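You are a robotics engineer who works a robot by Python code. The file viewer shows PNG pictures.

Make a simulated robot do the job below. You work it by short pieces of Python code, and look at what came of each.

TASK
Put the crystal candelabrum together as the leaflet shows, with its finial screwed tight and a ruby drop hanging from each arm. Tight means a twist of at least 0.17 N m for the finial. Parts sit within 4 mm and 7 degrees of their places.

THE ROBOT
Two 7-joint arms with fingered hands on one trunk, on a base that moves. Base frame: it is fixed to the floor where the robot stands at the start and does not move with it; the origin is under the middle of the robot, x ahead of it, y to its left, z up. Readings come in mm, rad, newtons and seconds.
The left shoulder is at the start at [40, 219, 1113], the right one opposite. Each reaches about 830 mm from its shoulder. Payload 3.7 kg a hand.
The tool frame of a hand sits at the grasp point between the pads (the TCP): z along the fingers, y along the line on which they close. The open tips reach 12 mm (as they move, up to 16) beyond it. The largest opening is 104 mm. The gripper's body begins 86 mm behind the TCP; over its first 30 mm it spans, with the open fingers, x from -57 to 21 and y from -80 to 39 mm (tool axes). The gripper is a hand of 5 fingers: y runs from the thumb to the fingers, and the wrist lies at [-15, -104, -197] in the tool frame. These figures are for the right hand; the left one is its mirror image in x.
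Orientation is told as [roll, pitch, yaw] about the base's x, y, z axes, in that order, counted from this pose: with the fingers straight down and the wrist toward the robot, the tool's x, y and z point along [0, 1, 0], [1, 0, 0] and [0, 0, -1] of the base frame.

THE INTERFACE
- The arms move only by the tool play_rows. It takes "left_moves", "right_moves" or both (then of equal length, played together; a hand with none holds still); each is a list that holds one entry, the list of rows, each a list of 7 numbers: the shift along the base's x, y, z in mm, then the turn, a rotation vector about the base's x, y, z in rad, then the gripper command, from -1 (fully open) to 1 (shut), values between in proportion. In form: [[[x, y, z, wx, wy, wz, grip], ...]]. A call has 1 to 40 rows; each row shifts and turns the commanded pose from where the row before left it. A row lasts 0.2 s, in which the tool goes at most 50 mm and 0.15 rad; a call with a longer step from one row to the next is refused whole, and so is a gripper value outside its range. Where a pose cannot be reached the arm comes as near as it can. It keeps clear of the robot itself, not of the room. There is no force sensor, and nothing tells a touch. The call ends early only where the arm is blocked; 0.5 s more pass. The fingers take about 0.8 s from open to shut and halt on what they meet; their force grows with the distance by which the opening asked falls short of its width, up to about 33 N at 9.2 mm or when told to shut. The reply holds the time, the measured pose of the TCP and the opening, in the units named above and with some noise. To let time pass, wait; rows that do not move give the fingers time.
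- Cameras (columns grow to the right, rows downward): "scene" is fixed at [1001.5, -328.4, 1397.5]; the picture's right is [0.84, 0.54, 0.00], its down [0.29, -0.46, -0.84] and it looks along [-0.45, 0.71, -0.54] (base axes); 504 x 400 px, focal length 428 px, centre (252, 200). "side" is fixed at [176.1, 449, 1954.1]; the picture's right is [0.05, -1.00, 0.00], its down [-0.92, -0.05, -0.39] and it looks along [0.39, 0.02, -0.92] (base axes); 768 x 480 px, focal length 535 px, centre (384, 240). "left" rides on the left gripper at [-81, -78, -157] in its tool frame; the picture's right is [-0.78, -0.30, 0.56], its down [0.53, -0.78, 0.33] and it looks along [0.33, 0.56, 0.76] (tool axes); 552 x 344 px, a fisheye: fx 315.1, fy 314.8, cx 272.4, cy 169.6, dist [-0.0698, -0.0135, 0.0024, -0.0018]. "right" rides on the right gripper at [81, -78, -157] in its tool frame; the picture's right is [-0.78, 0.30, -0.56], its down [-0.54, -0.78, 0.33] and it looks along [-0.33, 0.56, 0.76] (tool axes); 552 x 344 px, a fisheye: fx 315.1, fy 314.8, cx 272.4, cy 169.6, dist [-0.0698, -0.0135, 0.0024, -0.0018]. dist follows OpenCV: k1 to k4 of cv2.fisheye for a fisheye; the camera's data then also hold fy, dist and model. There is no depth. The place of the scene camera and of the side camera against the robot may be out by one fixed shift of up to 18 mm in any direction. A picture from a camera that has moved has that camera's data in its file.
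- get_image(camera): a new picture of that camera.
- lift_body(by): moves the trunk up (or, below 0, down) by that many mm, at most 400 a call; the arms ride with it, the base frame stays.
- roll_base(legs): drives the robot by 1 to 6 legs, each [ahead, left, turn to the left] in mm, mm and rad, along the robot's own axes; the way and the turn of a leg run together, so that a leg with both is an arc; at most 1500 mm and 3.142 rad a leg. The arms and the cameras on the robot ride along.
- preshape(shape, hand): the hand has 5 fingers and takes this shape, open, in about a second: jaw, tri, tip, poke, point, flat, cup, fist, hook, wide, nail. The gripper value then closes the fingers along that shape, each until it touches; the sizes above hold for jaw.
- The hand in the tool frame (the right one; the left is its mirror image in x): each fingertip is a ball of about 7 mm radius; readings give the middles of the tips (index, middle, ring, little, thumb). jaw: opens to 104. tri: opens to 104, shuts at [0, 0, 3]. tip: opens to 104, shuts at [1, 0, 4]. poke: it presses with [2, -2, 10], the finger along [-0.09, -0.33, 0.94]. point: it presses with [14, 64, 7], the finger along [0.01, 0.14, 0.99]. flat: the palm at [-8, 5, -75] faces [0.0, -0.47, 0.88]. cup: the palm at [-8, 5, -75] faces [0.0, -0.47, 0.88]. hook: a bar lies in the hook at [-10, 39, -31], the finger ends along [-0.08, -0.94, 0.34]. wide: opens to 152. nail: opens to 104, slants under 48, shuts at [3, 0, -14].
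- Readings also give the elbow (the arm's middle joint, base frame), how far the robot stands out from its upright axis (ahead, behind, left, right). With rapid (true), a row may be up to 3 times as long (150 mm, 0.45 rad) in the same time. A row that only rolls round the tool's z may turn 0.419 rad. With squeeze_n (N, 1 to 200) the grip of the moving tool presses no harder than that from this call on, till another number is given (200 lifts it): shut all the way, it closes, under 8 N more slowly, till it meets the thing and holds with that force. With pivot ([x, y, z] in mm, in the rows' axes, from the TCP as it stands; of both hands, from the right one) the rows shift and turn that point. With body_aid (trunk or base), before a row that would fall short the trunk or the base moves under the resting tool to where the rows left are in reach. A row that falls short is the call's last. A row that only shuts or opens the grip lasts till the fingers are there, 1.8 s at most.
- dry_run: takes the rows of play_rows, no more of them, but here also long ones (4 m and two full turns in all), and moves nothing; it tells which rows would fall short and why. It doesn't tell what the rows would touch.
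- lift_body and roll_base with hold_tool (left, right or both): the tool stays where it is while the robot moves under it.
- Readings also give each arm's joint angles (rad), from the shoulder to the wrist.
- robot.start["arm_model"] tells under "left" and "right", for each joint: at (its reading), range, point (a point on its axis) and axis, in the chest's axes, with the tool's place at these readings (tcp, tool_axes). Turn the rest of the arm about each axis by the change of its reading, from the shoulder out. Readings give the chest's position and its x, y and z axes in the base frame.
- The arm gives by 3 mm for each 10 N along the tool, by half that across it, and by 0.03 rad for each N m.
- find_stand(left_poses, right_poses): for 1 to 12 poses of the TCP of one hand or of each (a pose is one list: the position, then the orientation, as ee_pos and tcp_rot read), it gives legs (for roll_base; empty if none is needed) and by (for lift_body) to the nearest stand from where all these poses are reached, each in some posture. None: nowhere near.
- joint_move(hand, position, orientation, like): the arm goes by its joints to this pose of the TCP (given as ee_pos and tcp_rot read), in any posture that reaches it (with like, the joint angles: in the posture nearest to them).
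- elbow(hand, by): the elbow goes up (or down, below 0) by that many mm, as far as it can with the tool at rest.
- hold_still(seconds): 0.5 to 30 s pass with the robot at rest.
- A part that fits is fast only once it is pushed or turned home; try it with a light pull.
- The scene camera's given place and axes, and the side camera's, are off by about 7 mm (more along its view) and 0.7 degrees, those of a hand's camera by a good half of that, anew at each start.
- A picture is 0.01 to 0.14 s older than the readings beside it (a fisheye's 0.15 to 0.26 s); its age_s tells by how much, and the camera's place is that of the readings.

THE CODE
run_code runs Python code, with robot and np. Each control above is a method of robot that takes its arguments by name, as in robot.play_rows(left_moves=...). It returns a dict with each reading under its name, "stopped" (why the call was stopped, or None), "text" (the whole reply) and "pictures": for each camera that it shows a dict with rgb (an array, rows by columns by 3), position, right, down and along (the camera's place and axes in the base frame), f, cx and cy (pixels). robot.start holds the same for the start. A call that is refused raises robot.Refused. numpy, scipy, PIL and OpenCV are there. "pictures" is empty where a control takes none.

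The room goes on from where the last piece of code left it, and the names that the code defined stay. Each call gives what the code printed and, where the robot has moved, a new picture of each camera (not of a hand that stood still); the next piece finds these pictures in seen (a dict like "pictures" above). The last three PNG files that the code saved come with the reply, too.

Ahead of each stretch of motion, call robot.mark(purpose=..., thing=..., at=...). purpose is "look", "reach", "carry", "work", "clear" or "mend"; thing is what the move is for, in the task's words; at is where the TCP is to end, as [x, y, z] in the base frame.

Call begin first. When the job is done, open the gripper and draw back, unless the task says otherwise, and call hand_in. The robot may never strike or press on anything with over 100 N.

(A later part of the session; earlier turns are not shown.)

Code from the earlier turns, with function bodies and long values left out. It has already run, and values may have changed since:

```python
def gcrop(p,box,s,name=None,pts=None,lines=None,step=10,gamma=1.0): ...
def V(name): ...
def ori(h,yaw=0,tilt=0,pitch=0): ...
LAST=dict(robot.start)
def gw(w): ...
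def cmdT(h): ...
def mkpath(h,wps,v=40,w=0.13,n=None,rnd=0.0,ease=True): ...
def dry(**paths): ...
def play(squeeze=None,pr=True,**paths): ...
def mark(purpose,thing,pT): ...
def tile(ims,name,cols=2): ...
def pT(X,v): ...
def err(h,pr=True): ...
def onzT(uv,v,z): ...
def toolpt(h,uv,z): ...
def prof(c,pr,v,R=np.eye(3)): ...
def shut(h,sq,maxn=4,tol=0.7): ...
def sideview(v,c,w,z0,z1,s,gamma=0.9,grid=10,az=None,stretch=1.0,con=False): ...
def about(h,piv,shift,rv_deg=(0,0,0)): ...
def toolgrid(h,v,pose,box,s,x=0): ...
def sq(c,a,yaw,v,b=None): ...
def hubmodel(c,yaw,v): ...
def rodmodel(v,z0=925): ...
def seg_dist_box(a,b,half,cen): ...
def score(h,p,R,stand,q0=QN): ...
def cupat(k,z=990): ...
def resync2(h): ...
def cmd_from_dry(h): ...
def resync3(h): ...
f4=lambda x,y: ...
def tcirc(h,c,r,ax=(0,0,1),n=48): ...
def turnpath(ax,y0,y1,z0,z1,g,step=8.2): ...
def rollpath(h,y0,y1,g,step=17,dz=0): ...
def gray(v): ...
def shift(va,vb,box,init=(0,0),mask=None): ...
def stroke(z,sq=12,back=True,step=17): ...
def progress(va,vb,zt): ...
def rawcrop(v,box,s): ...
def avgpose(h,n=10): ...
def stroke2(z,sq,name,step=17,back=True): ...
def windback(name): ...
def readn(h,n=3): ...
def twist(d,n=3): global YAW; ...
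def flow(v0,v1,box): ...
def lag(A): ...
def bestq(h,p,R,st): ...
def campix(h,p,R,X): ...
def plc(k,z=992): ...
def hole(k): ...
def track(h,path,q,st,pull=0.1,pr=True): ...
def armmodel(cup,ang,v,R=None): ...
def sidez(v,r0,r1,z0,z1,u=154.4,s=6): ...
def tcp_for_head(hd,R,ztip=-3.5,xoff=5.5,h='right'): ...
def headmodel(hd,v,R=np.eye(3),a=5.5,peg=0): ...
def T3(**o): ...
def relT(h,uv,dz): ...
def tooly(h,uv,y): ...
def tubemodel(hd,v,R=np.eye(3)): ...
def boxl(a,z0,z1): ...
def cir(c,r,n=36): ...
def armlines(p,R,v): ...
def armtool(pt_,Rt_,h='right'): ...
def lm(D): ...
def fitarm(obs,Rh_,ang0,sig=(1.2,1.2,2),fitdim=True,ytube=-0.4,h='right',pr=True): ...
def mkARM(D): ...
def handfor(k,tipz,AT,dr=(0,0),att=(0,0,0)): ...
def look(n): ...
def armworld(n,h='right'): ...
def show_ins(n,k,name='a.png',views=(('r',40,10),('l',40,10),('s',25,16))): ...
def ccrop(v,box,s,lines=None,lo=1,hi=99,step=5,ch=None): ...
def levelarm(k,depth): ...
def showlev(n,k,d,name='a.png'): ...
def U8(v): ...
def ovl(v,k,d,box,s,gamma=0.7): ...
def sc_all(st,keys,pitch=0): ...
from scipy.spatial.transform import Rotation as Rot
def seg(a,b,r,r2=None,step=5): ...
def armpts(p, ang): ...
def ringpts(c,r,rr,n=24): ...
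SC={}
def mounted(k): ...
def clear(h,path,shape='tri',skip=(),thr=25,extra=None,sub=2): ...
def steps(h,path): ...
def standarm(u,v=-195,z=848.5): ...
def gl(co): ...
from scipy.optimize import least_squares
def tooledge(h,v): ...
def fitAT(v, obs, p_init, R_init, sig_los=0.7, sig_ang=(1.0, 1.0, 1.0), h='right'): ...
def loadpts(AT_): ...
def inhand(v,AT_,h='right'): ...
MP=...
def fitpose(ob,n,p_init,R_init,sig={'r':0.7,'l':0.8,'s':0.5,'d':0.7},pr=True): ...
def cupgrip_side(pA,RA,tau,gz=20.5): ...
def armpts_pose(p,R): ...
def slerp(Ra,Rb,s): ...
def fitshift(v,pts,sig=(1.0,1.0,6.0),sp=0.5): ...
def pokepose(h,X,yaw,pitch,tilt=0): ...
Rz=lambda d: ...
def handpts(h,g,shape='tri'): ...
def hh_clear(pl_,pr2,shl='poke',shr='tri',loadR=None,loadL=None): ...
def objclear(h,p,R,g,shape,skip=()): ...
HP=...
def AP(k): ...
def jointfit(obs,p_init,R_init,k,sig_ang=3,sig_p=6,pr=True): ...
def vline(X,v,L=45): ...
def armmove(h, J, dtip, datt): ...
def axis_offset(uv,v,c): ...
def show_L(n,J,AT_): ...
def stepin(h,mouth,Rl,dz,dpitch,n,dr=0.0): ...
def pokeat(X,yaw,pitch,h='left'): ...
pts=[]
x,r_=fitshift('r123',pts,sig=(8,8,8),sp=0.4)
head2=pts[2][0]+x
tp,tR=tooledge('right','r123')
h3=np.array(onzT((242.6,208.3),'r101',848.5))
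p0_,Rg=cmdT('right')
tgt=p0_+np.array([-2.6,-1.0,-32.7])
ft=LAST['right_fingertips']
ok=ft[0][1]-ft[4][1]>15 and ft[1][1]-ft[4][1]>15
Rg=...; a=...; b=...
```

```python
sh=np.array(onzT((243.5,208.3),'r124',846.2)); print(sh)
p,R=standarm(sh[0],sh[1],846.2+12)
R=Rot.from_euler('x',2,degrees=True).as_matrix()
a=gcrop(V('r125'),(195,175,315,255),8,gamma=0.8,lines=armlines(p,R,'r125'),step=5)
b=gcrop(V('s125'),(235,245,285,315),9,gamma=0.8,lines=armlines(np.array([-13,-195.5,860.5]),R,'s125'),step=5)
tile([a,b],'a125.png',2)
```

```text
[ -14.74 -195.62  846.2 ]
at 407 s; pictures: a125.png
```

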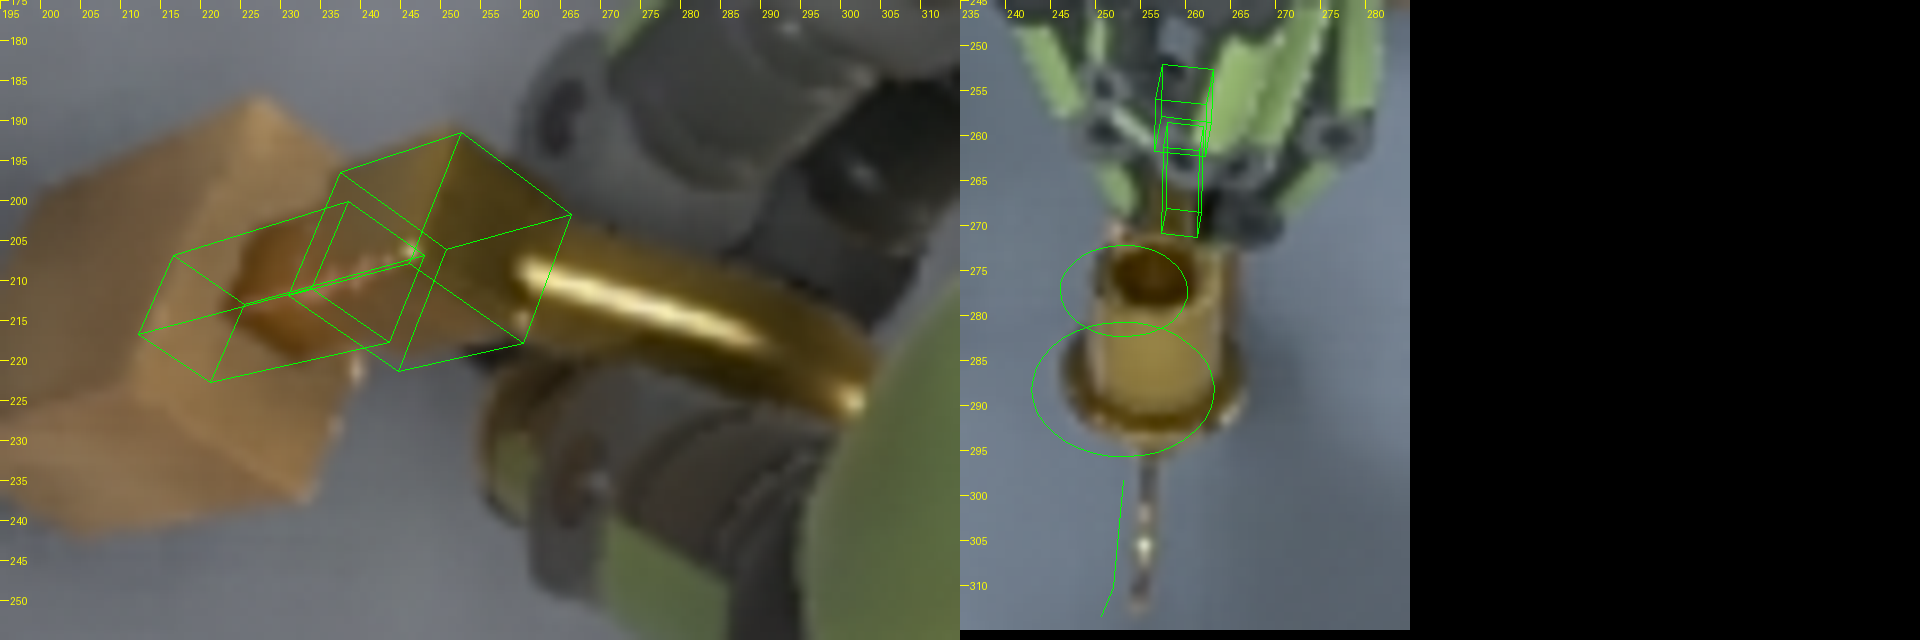

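```python
p0_,Rn=cmdT('right')
up5=p0_+np.array([-1,0,5.])
mark('work','arm: loosen it in its stand',up5)
play(right=[(p0_+np.array([-0.5,0,2.5]),Rn,1.0),(up5,Rn,1.0)])
g=gw(42)
Rc=ori('right',90,0,10)
cupc=np.array([-11,-290,893.])
prec=cupc+np.array([0,0,-12])-3.5*Rc[:,2]-38*Rc[:,2]
SC['arm2']=armpts(np.array([-13,-195.5,865.]),-90)
rel=[(up5,Rn,gw(12)),(up5,Rn,gw(26)),(up5+np.array([0,0,4]),Rn,gw(30))]
wr=[(up5+np.array([0,0,30]),Rn,gw(30)),(np.array([-13,-250,930.]),slerp(Rn,Rc,0.45),gw(36)),(prec,Rc,g)]
pb=mkpath('right',wr,v=18,w=0.14,rnd=0.7)
pb=rel+[(p,R,g_ if i>1 else gw(30)) for i,(p,R,g_) in enumerate(pb) if p[2]>up5[2]+5]
print(steps('right',pb)); clear('right',pb[2:],thr=20); t_=dry(right=pb).split('\n')[0]; print(t_)
if t_.startswith('every'):
    mark('reach','arm',prec)
    play(right=pb)
    look(127); err('right')
    p,R=np.array([-13,-195.5,865.]),Rot.from_euler('x',2.5,degrees=True).as_matrix()
    a=gcrop(V('r127'),(200,70,340,290),6,lines=armlines(p,R,'r127'),gamma=0.8)
    b=gcrop(V('s127'),(235,235,285,315),12,gamma=0.8,lines=armlines(p,R,'s127'),step=5)
    tile([a,b],'a127.png',2)
```

```text
t=407.7 right T [ -16.39 -214.77  853.4 ] d [ 0.41  0.73 -2.9 ] drot [ 0.21 -0.06 -0.13] w 0.7 q [ 1.18  1.34 -1.57  2.24  0.61 -1.08  1.14] elb [-305. -427. 1121.] chest 1162.4
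(13.8, 0.13)
right 16 rows; close: {'arm2': (7.0, 'middle', 2), 'stand2': (17.1, 'index', 1)}
every row is in reach
t=412.4 right T [ -11.54 -297.39  920.5 ] d [-0.54 -0.18 -1.37] drot [ 0.14  0.17 -0.04] w 38.9 q [ 1.36  1.29 -1.5   1.33  2.37 -1.46 -1.66] elb [-287. -420. 1131.] chest 1160.6
right cam-based TCP [ -10.45 -297.31  921.58] err [ 0.55 -0.1  -0.29] [0.11 0.12 0.04]
at 412 s; pictures: scene, right, side, a127.png
```

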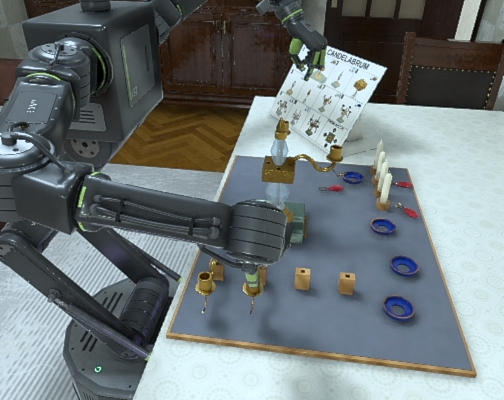

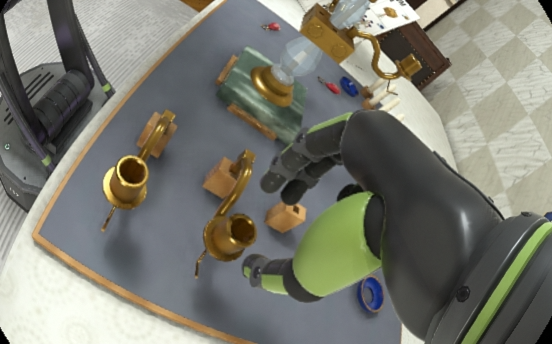

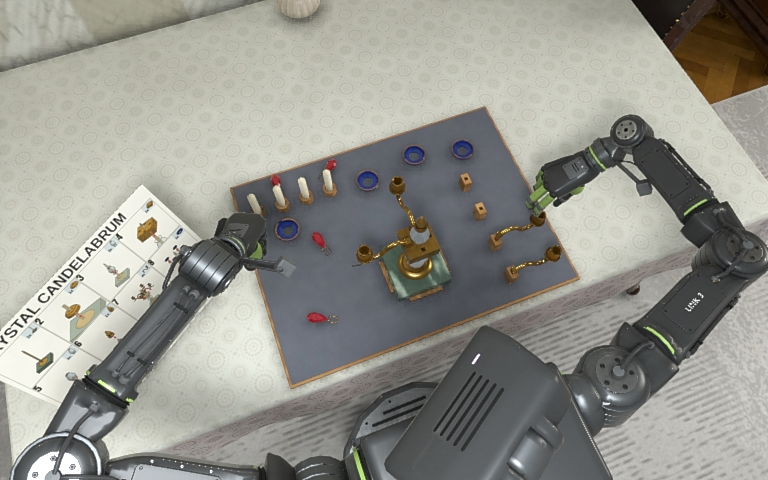

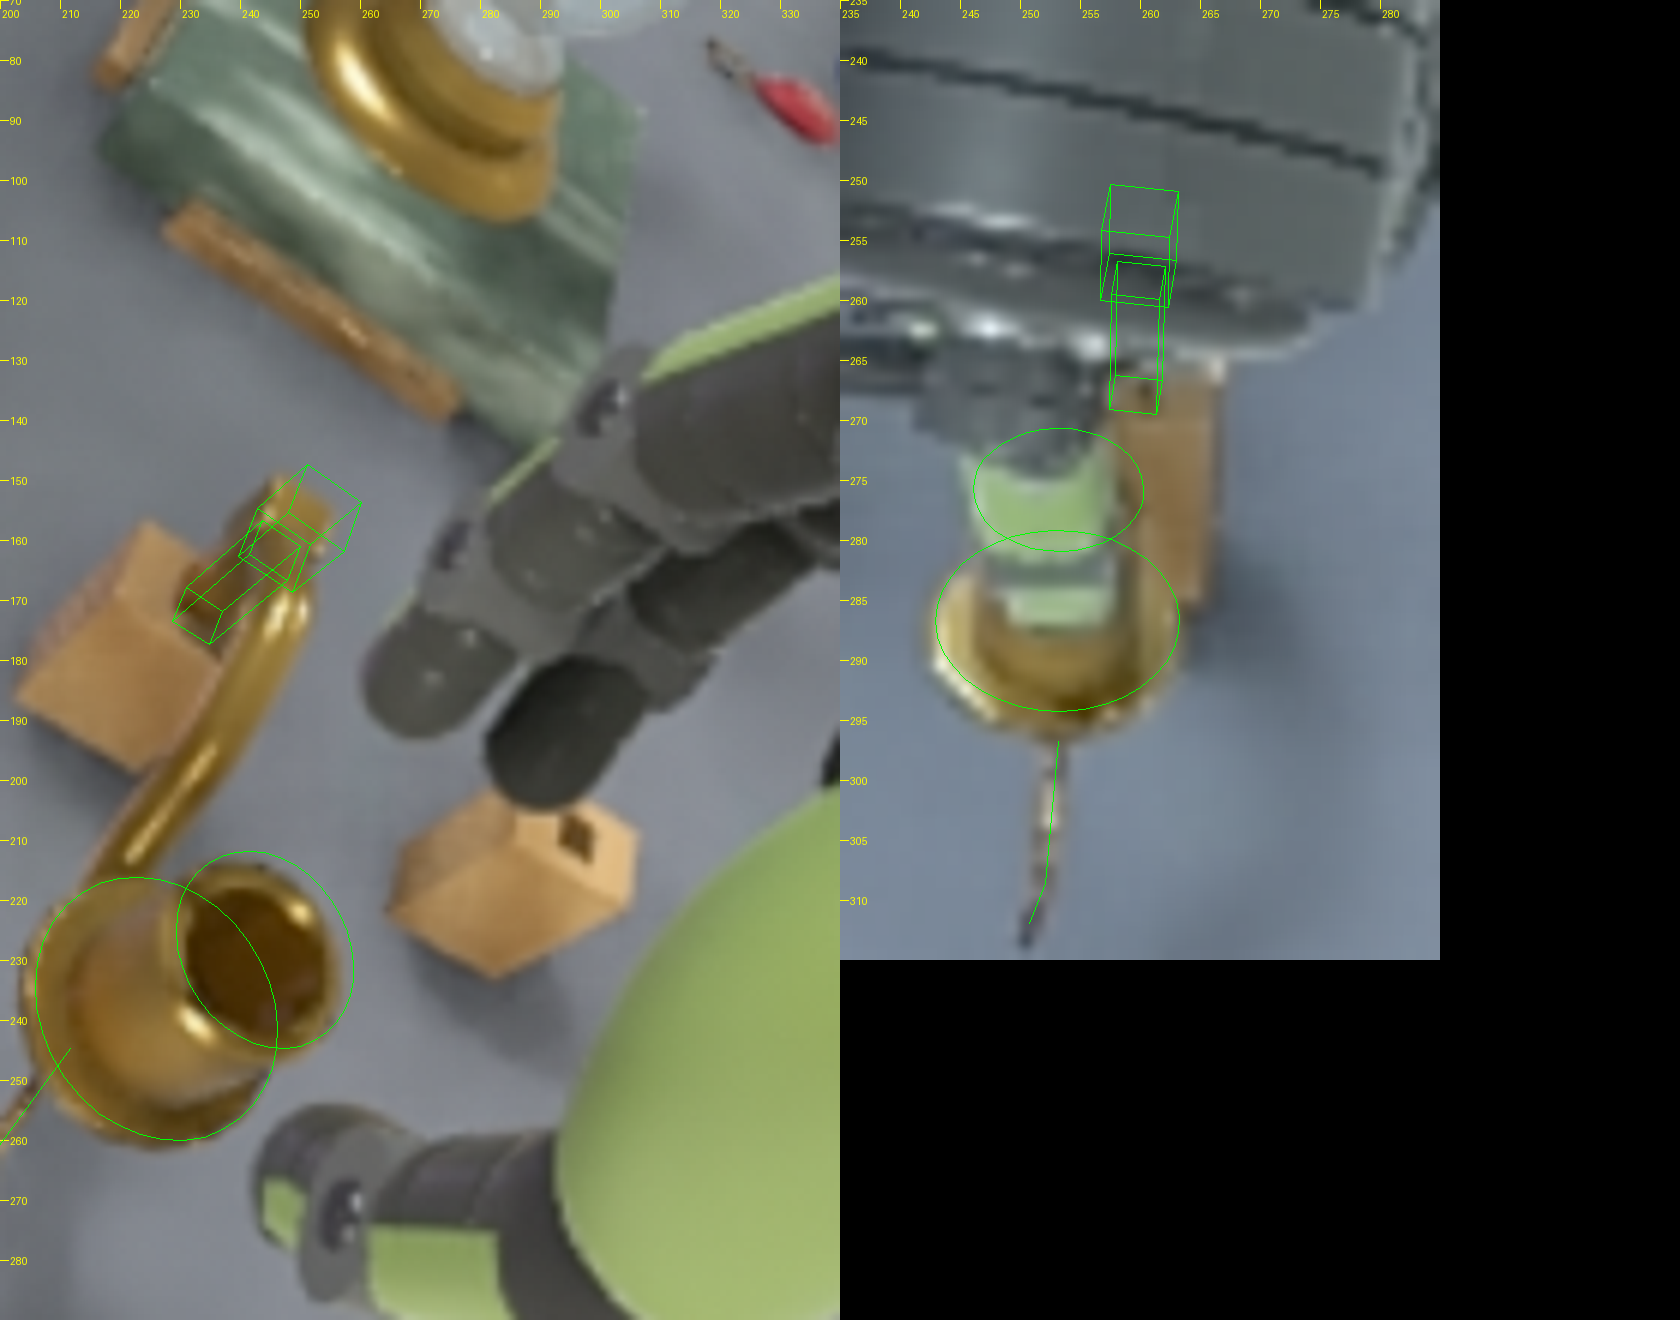

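```python
gcrop(V('r127'),(90,100,270,290),7,gamma=0.8,lines=armlines(*standarm(-97.6),'r127')).save('b127.png')
def fitstand(v,u0,ob,land,lift0):
    def un(x):
        R=Rot.from_euler('xyz',x[1:4],degrees=True).as_matrix(); m=np.array([u0,-195.4,833.]); return m+R@np.array([0,0,15.5+x[0]]),R,x[4:7]
    def res(x):
        p,R,sh=un(x)
        r=[(np.array(pT(p+R@AP(k)+sh,v))-np.array(uv))/0.6 for k,uv in ob.items()]+[(np.array(pT(np.array(X)+sh,v))-np.array(uv))/0.5 for X,uv in land]
        return np.r_[np.concatenate(r),(x[0]-lift0)/3,(x[1]-2)/2,x[2]/2,x[3]/2.5,x[4:7]/2.5]
    s=least_squares(res,np.r_[lift0,2,0,0,0,0,0]); print(np.round(s.x,2),np.round(s.fun,1)); return un(s.x)
pS,RS,shS=fitstand('r127',-13.6,{'cup':(241.3,230),'fl':(223.3,239.7),'head':(249.5,156)},[((70,-195.2,833),(296,209.7)),((-13.6,-195.4,833),(232.7,170.7))],15)
print(pS+RS@MP['cup']+shS)
```

```text
[14.87  1.67  0.33  0.82 -2.36 -1.21 -1.45] [-0.1 -0.1  0.1  0.2  0.1  0.1 -0.9  1.2  1.  -1.2 -0.  -0.2  0.2  0.3 -0.9 -0.5 -0.6]
[ -14.25 -291.91  890.67]
at 412 s; pictures: b127.png
```

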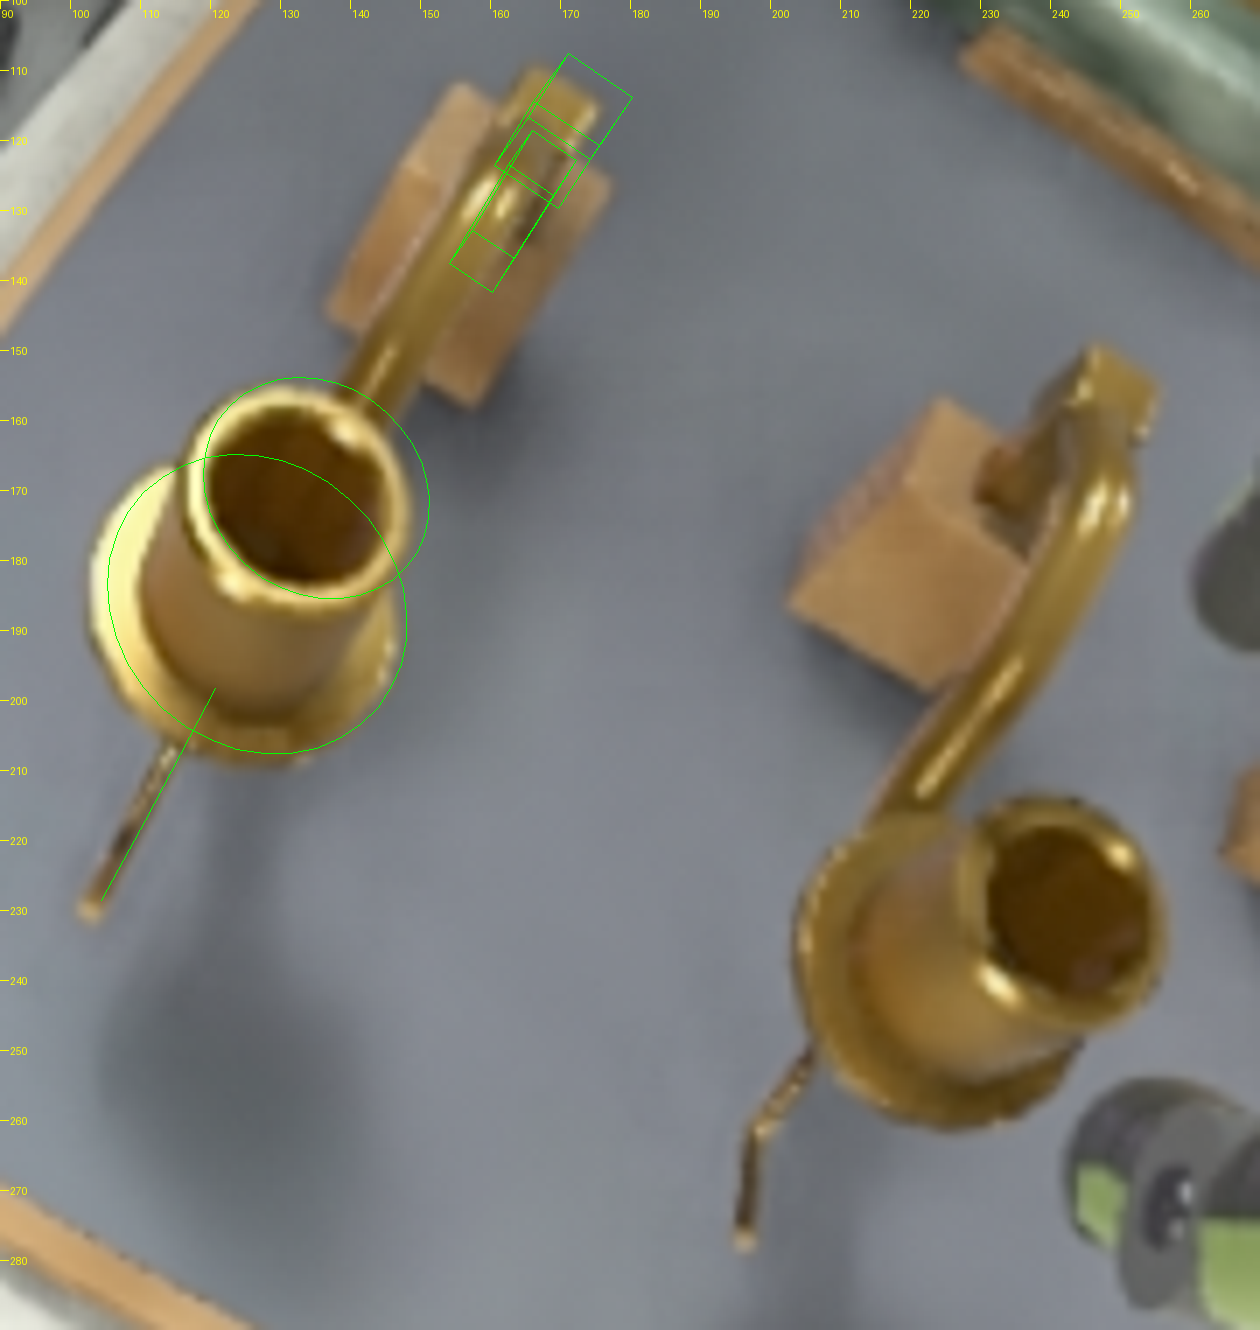

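```python
def cupcentre(p,R,d=12.5): return p+R@(MP['cup']-np.array([0,0,d]))
tp,tR=tooledge('right','r127'); p0_,Rn=cmdT('right')
G=cupcentre(pS+shS,RS)
tgt=p0_+(G-3.5*tR[:,2]-tp)
mark('reach','arm',tgt)
play(right=mkpath('right',[(tgt,Rn,gw(36))],v=11))
look(128); err('right'); print(LAST['right_fingertips'])
gcrop(V('r128'),(200,110,340,280),8,lines=armlines(pS+shS,RS,'r128'),gamma=0.8).save('a128.png')
```

```text
t=413.9 right T [ -12.68 -291.7   881.8 ] d [ 2.19  0.36 -0.11] drot [ 0.03  0.28 -0.13] w 35.1 q [ 1.27  1.28 -1.51  1.32  2.38 -1.38 -1.72] elb [-284. -418. 1122.] chest 1160.6
right cam-based TCP [ -13.47 -291.54  880.93] err [ 1.41  0.51 -0.98] [ 0.05  0.08 -0.  ]
[[9.6, 24.7, 4.5], [-8.5, 25.8, 3.9], [-25.1, -6.3, -55.0], [-36.2, -9.5, -61.9], [-0.1, -26.2, 2.8]]
at 414 s; pictures: scene, right, side, a128.png
```

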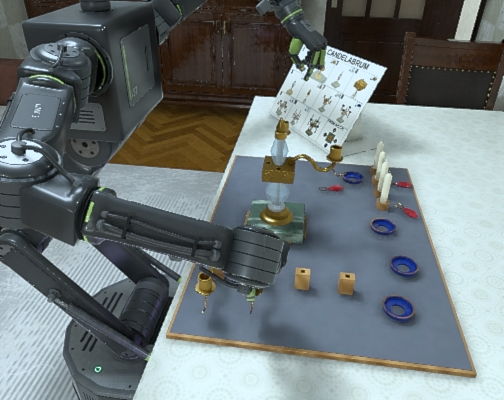

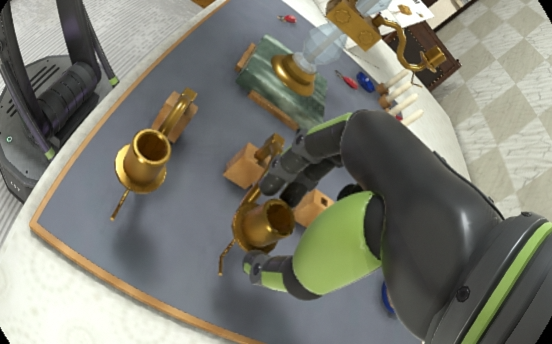

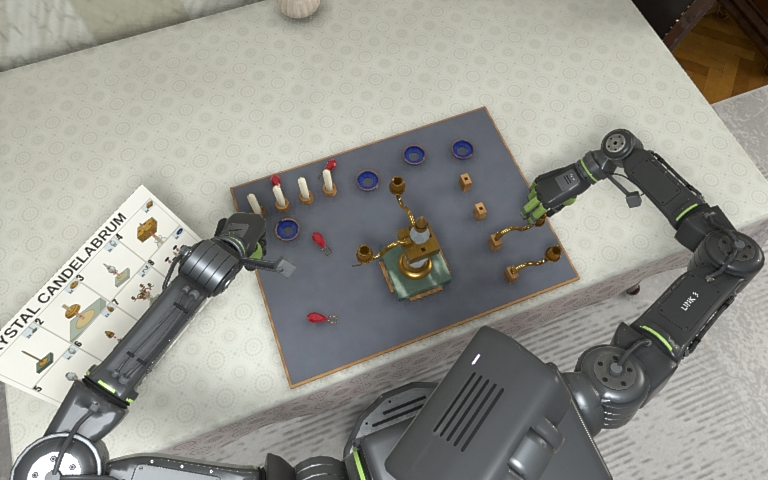

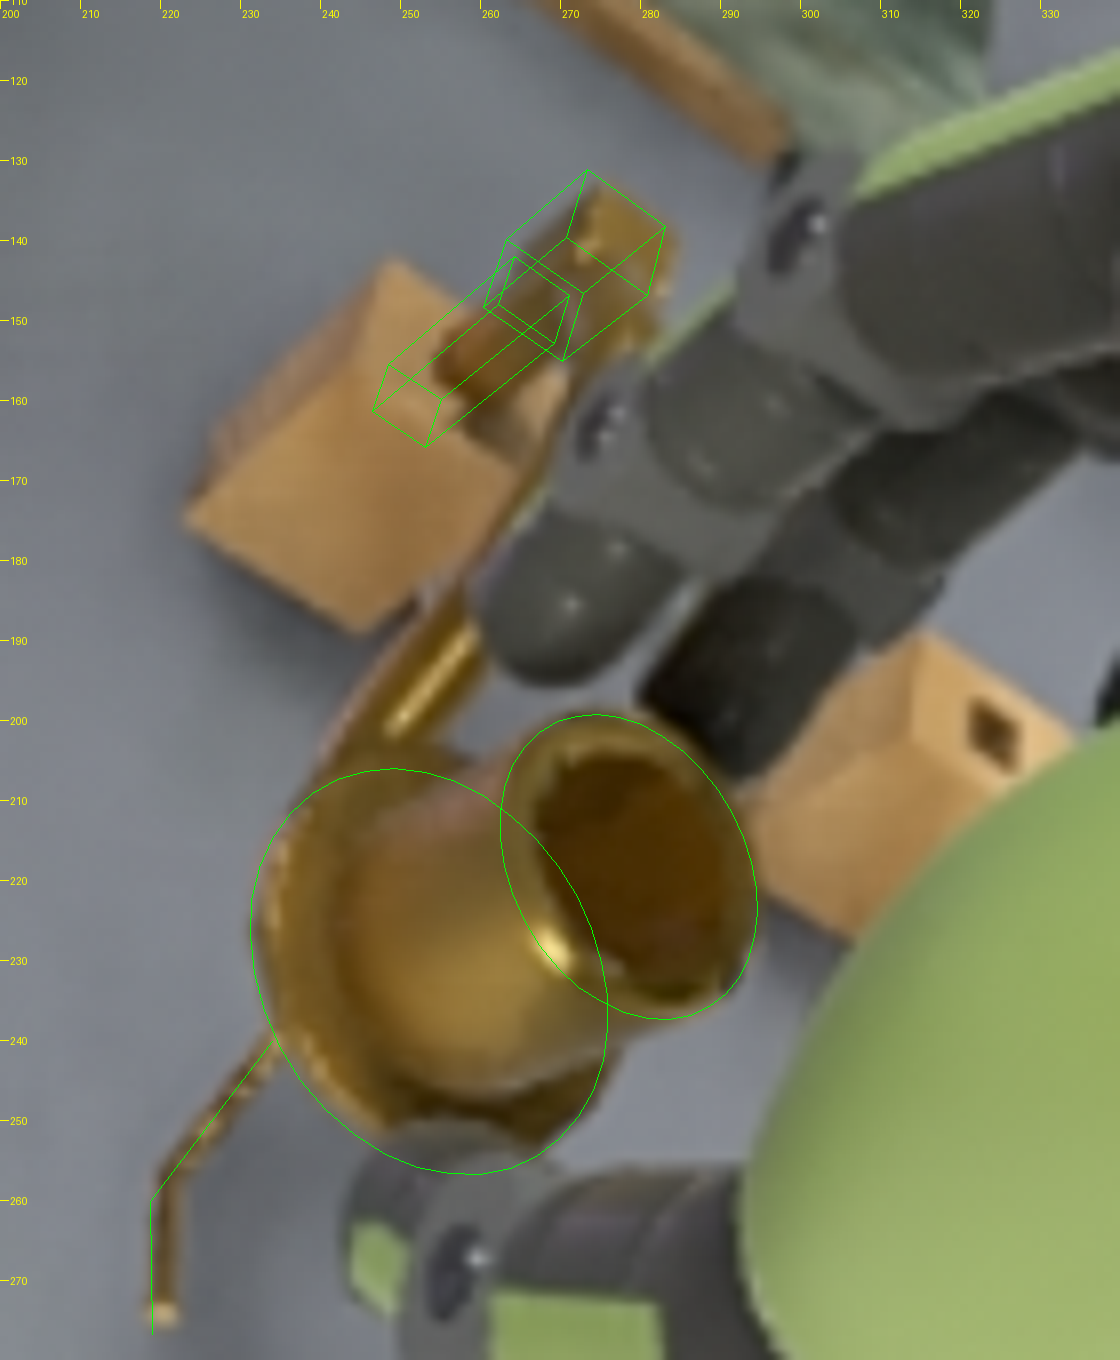

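```python
shut('right',24)
look(129)
p0_,Rn=cmdT('right')
piv=p0_+3.5*Rn[:,2]
pb=[]
for dz,a_ in [(0.5,2),(2.5,3),(5.5,3),(9,3)]:
    p,R=about('right',piv,(0,0,dz),(a_,0,0))[:2]; pb.append((p,R,1.0))
mark('carry','arm',pb[-1][0])
play(right=pb)
look(130); err('right'); print(LAST['right_fingertips'])
a=gcrop(V('r129'),(210,115,320,280),7,lines=armlines(pS+shS,RS,'r129'),gamma=0.8)
b=gcrop(V('r130'),(210,115,320,280),7,lines=armlines(pS+shS,RS,'r130'),gamma=0.8)
tile([a,b],'a130.png',2)
```

```text
widths [15.1, 15.0] [[9.5, 14.0, 5.4], [-10.5, 14.7, 4.1], [-25.6, -6.2, -64.2], [-36.5, -7.3, -68.7], [-0.2, -15.7, 3.2]]
t=416.0 right T [ -13.96 -290.89  881.  ] d [ 0.91  1.16 -0.91] drot [-0.03  0.06 -0.06] w 15.0 q [ 1.27  1.28 -1.51  1.33  2.38 -1.38 -1.72] elb [-288. -425. 1124.] chest 1160.6
t=417.3 right T [ -14.82 -293.25  890.3 ] d [ 0.06 -1.01 -0.57] drot [-0.34  0.11 -0.04] w 14.7 q [ 1.26  1.28 -1.49  1.3   2.43 -1.41 -1.74] elb [-285. -422. 1119.] chest 1160.6
right cam-based TCP [ -14.82 -293.03  888.67] err [ 0.06 -0.8  -2.21] [-0.26  0.07  0.09]
[[8.8, 13.4, 5.1], [-9.9, 14.9, 4.7], [-25.1, -4.2, -66.1], [-36.5, -5.9, -70.9], [0.5, -15.8, 2.1]]
at 417 s; pictures: scene, right, side, a130.png
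```

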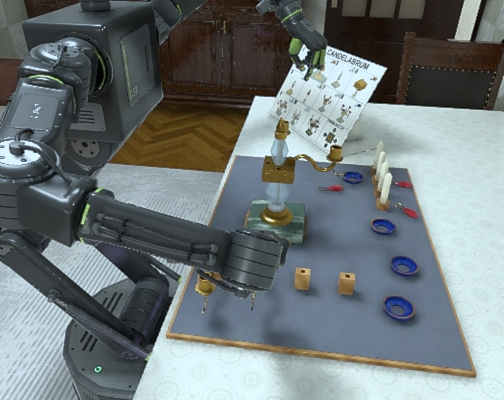

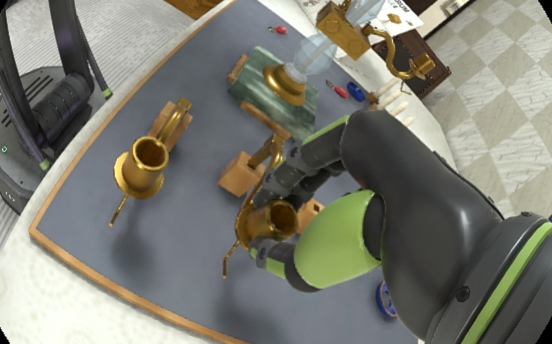

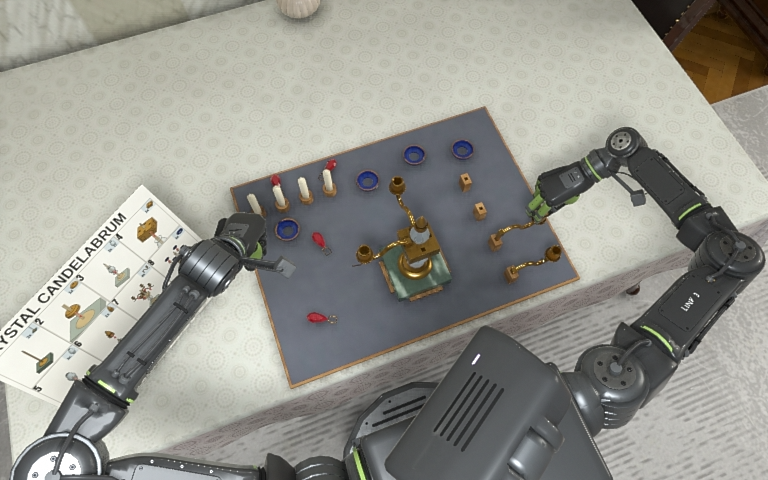

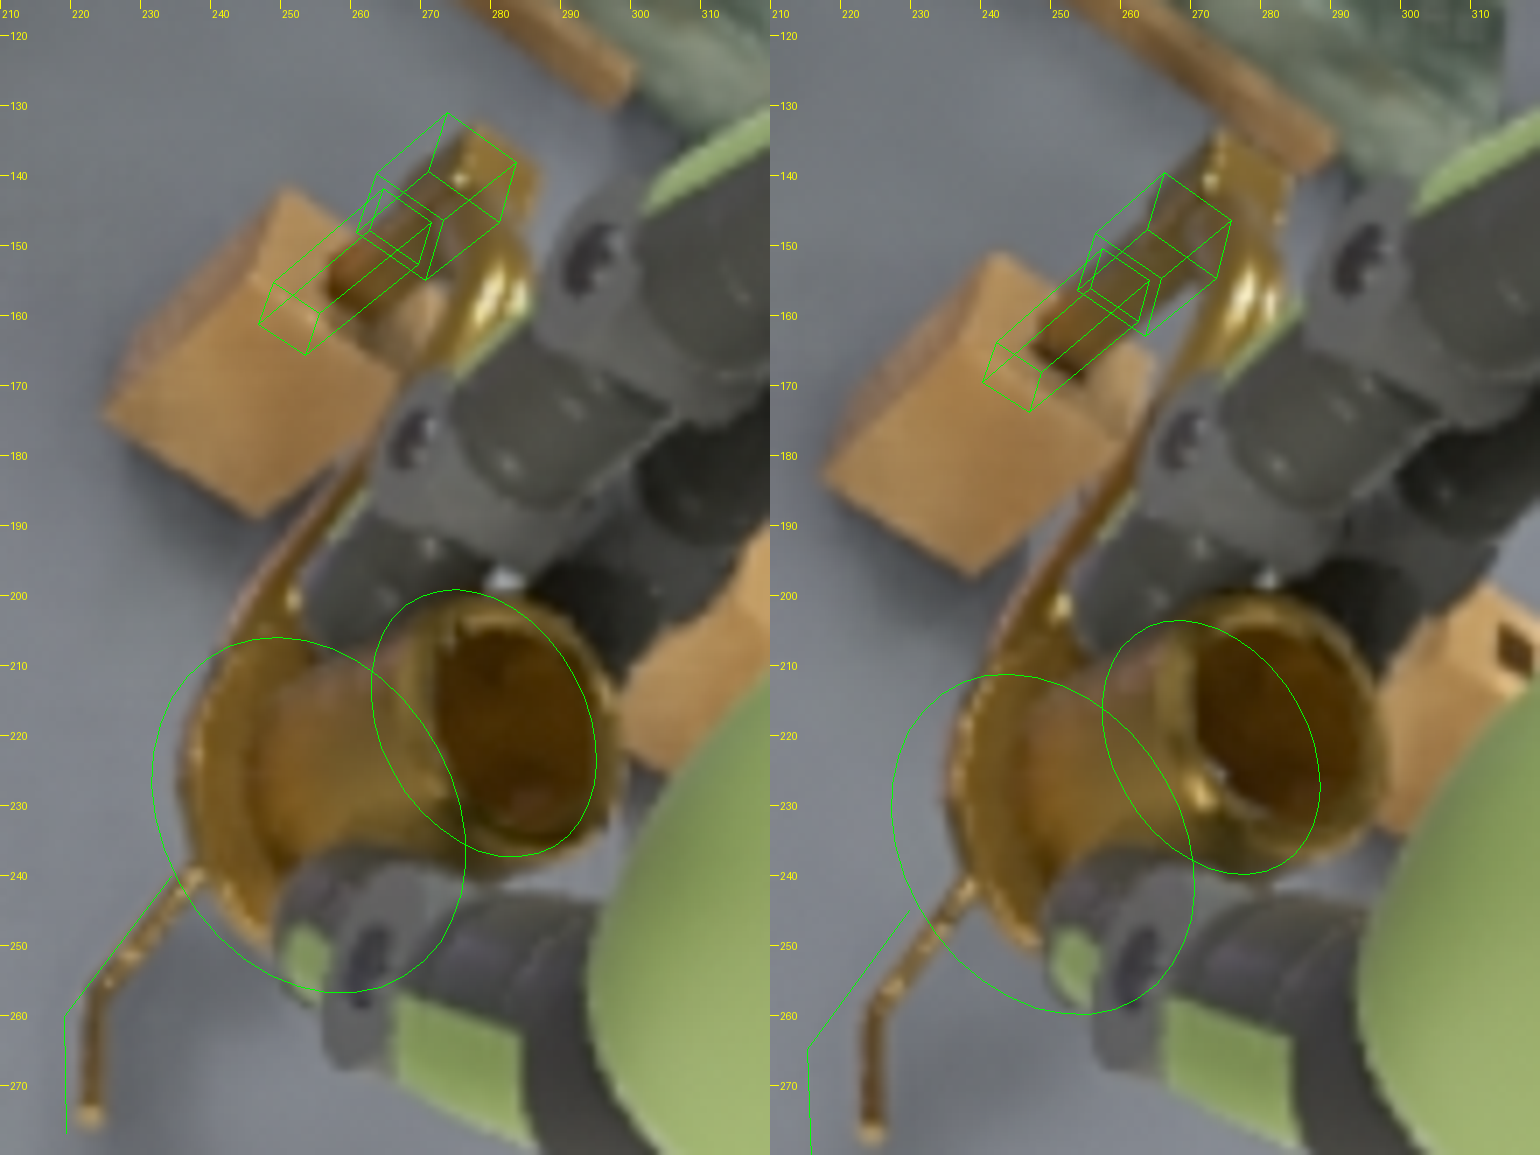

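```python
pS2,RS2,shS2=fitstand('r130',-13.6,{'cup':(281.3,219.3),'fl':(257.3,231.8),'head':(278.3,140.5),'ht':(224.5,277)},[((70,-195.2,833),(316.5,208)),((-13.6,-195.4,833),(252,164.8))],26)
tp,tR=tooledge('right','r130'); ATr=[tR.T@(pS2+shS2-tp),tR.T@RS2]
print(ATr,'cup top in tool',ATr[0]+ATr[1]@MP['cup'])
a=gcrop(V('r130'),(235,125,295,180),15,lines=armlines(pS2+shS2,RS2,'r130'),gamma=0.8,step=5); b=gcrop(V('r130'),(235,125,295,180),15,gamma=0.8,step=5)
tile([a,b],'b130.png',2)
hub=np.array([1.7,0.8,956.3])
ph,Rh=handfor('R',12,ATr,att=(4,0,0)); ph=ph+np.array([0,-10,0]); print(ph,Rh)
p0_,Rn=cmdT('right'); SC.pop('arm2',None)
wr=[(p0_+np.array([0,0,35]),Rn,1.0),(np.array([-8,-255,990.]),slerp(Rn,Rh,0.5),1.0),(ph+np.array([0,-45,10]),Rh,1.0),(ph,Rh,1.0)]
pb=mkpath('right',wr,v=20,rnd=0.8)
print(steps('right',pb)); clear('right',pb,extra=loadpts(ATr),thr=30); print(dry(right=pb).split('\n')[0])
```

```text
[27.58  3.99 -1.68  1.    0.48  1.71 -3.71] [-0.3 -1.3  0.7  0.5  0.7  0.9 -0.8  1.9 -0.9 -1.3  0.5 -0.4  0.5  1.  -0.8  0.4  0.2  0.7 -1.5]
[array([-0.67, 90.33, 37.26]), array([[-1.  ,  0.02,  0.03],
       [ 0.02,  0.99,  0.15],
       [-0.03,  0.15, -0.99]])] cup top in tool [-1.42  2.67 -8.1 ]
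[   0.   -132.32 1025.04] [[-1.    0.02 -0.03]
 [ 0.02  0.98  0.22]
 [ 0.03  0.22 -0.97]]
(18.8, 0.004)
right 15 rows; close: {'finial': (19.9, 'load', 15), 'crystal': (12.3, 'load', 15), 'hub': (13.5, 'load', 15), 'stand2': (5.0, 'load', 1)}
every row is in reach
at 417 s; pictures: scene, side, b130.png
```

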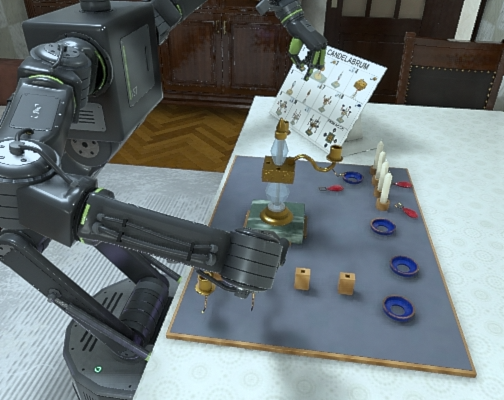

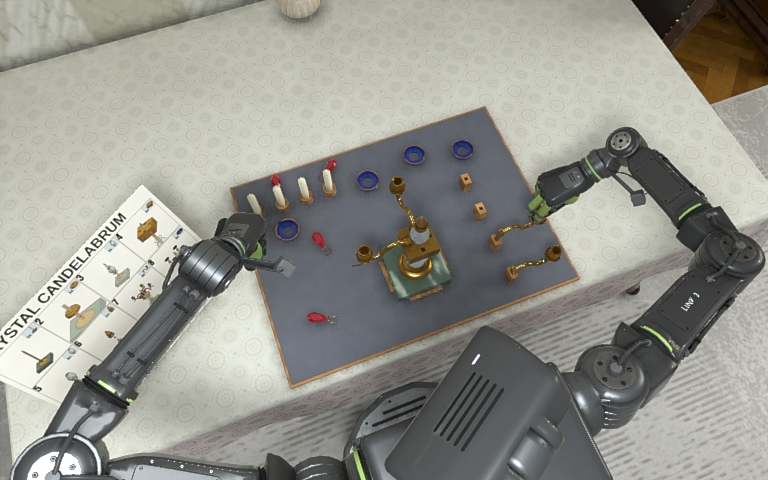

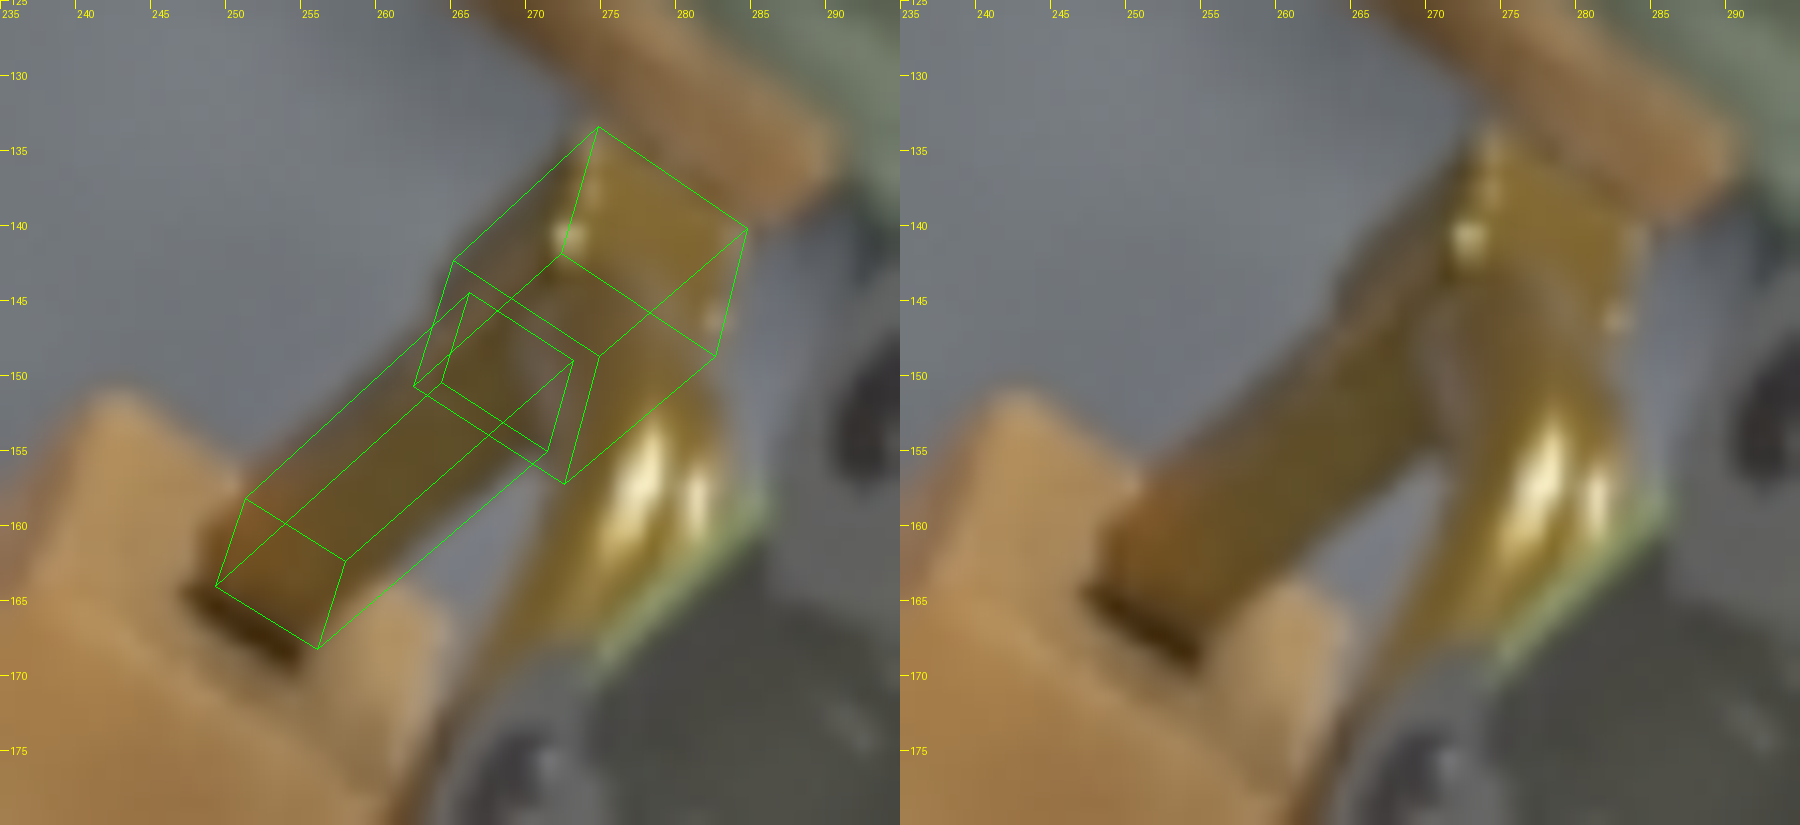

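```python
print(len(pb), np.round(pb[0][0],1), np.round(pb[-1][0],1), np.round(cmdT('right')[0],1))
import inspect
```

```text
15 [ -14.9 -292.2  895.6] [   0.  -132.3 1025. ] [ -14.9 -292.2  890.9]
at 417 s; pictures: none, as the robot has not moved
```

```python
mark('carry','arm',ph); r=play(right=pb); look(131)
p,R=inhand('r131',ATr)
print(np.round(p,1), np.round(p+R@MP['tip']-hub,1))
v=V('r131')
gcrop(v,(180,90,360,260),5,'a.png',lines=armlines(p,R,'r131')+hubmodel(hub,0,'r131'))
gcrop(v,(180,90,360,260),5,'b.png')
```

```text
t=420.7 right T [   0.51 -131.   1024.7 ] d [ 0.51  1.31 -0.34] drot [-0.06 -0.3  -0.03] w 12.4 q [ 1.51  1.16 -1.39  1.69  2.32 -1.27 -1.09] elb [-244. -406. 1148.] chest 1161.8
[   2.8  -35.2 1006.5] [  1.3 -33.2   9.9]
at 421 s; pictures: scene, right, side, a.png, b.png
```

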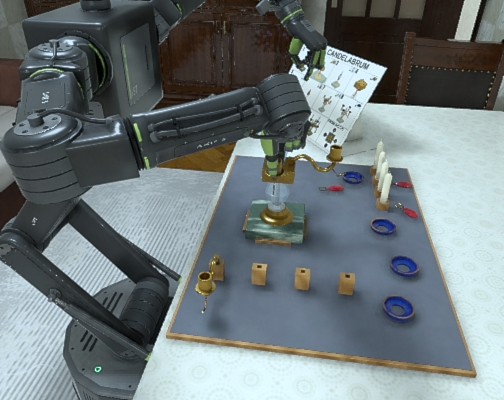

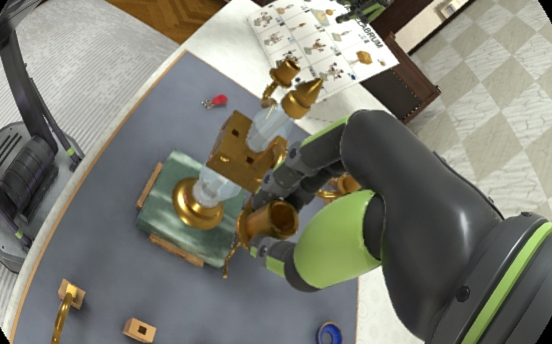

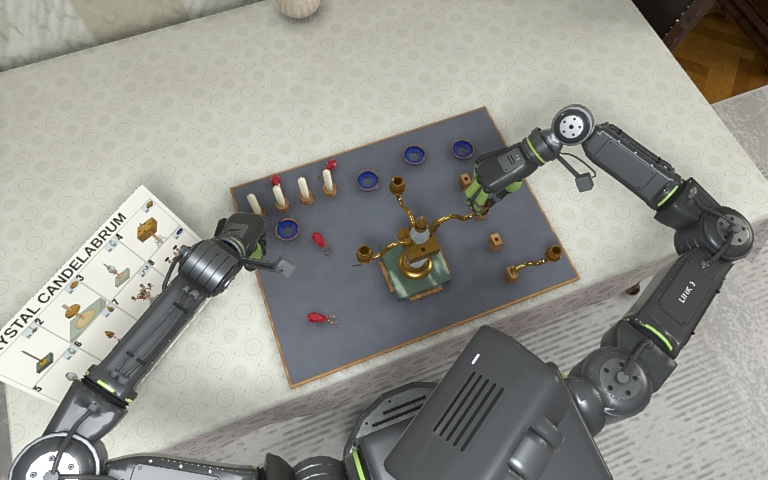

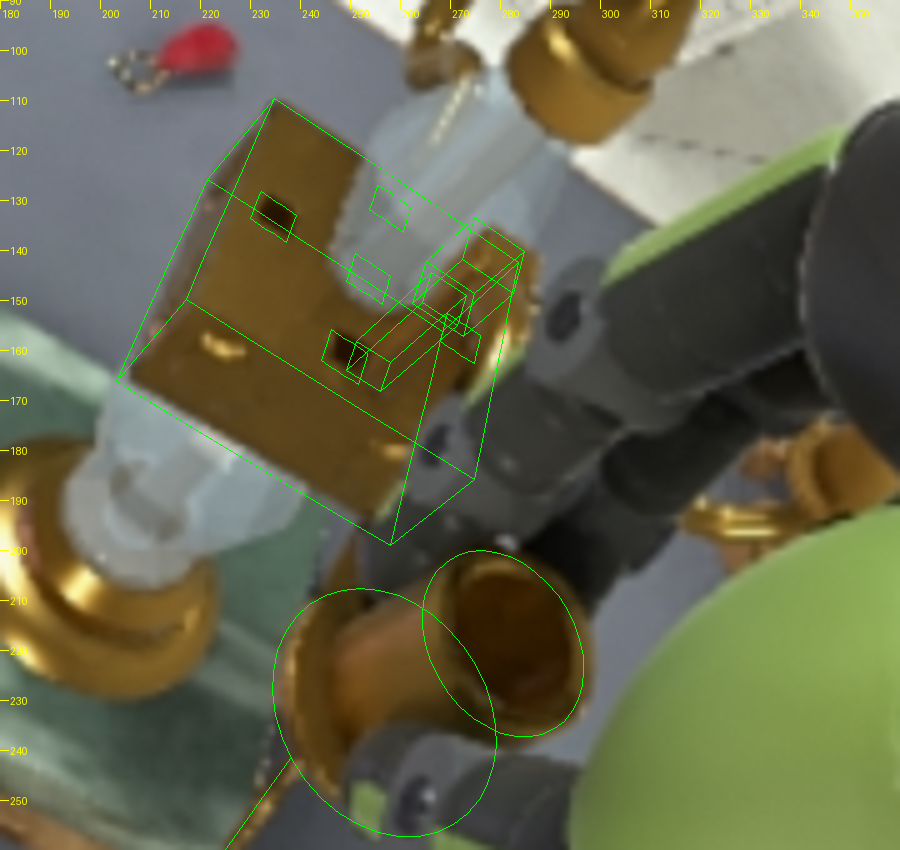

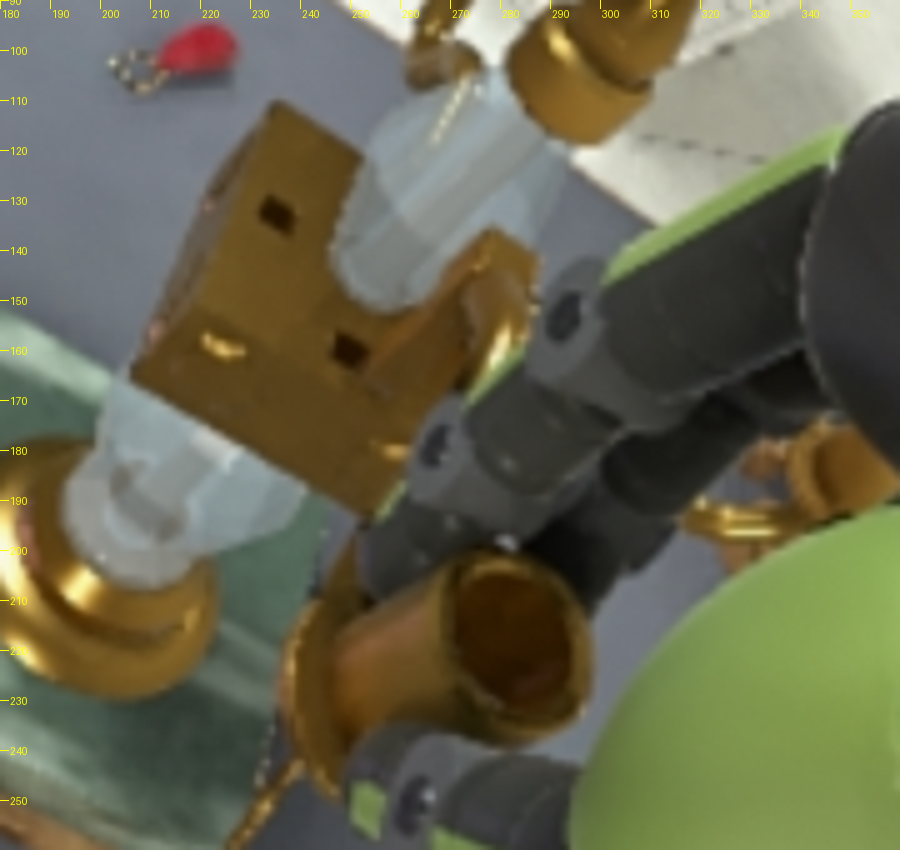

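```python
print(flow('r130','r131',(262,200,300,240)) if True else '')
p,R=inhand('r131',ATr)
ims=[]
ims.append(gcrop(V('r131'),(220,105,300,185),11,gamma=0.6))
ims.append(gcrop(V('r130'),(220,105,300,185),11,gamma=0.6))
tile(ims,'a.png',2)
c=pT(hub,'d131'); print(c); 
box=(int(c[0])-35,int(c[1])-50,int(c[0])+75,int(c[1])+25)
ims=[gcrop(V('d131'),box,9,gamma=0.7),gcrop(V('d131'),box,9,gamma=0.7,lines=armlines(p,R,'d131')+hubmodel(hub,0,'d131'))]
tile(ims,'b.png',1)
c=pT(hub,'s131'); print(c); 
box=(int(c[0])-35,int(c[1])-40,int(c[0])+35,int(c[1])+35)
ims=[gcrop(V('s131'),box,10,gamma=0.7),gcrop(V('s131'),box,10,gamma=0.7,lines=armlines(p,R,'s131')+hubmodel(hub,0,'s131'))]
tile(ims,'c.png',2)
print(HP); print(MP)
```

```text
(array([ 0.06, -0.05], dtype=float32), 0.781)
[419.04 239.4 ]
[278.99 163.06]
{'hL': (0, 24, 0), 'hN': (-24, 0, 0), 'hR': (0, -24, 0), 'hF': (24, 0, 0), 'cNL': (-34, 34, 0), 'cFL': (34, 34, 0), 'cNR': (-34, -34, 0), 'cFR': (34, -34, 0), 'bNL': (-34, 34, -30), 'bNR': (-34, -34, -30)}
{'cup': array([  0.  , -93.54,  31.51]), 'fl': array([  0.  , -93.54,   5.4 ]), 'ht': array([   0.  , -120.92,  -28.16]), 'hb': array([   0., -105.,  -38.]), 'tip': array([  0.  ,   0.  , -40.37]), 'head': array([0., 0., 0.])}
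at 421 s; pictures: a.png, b.png, c.png
```

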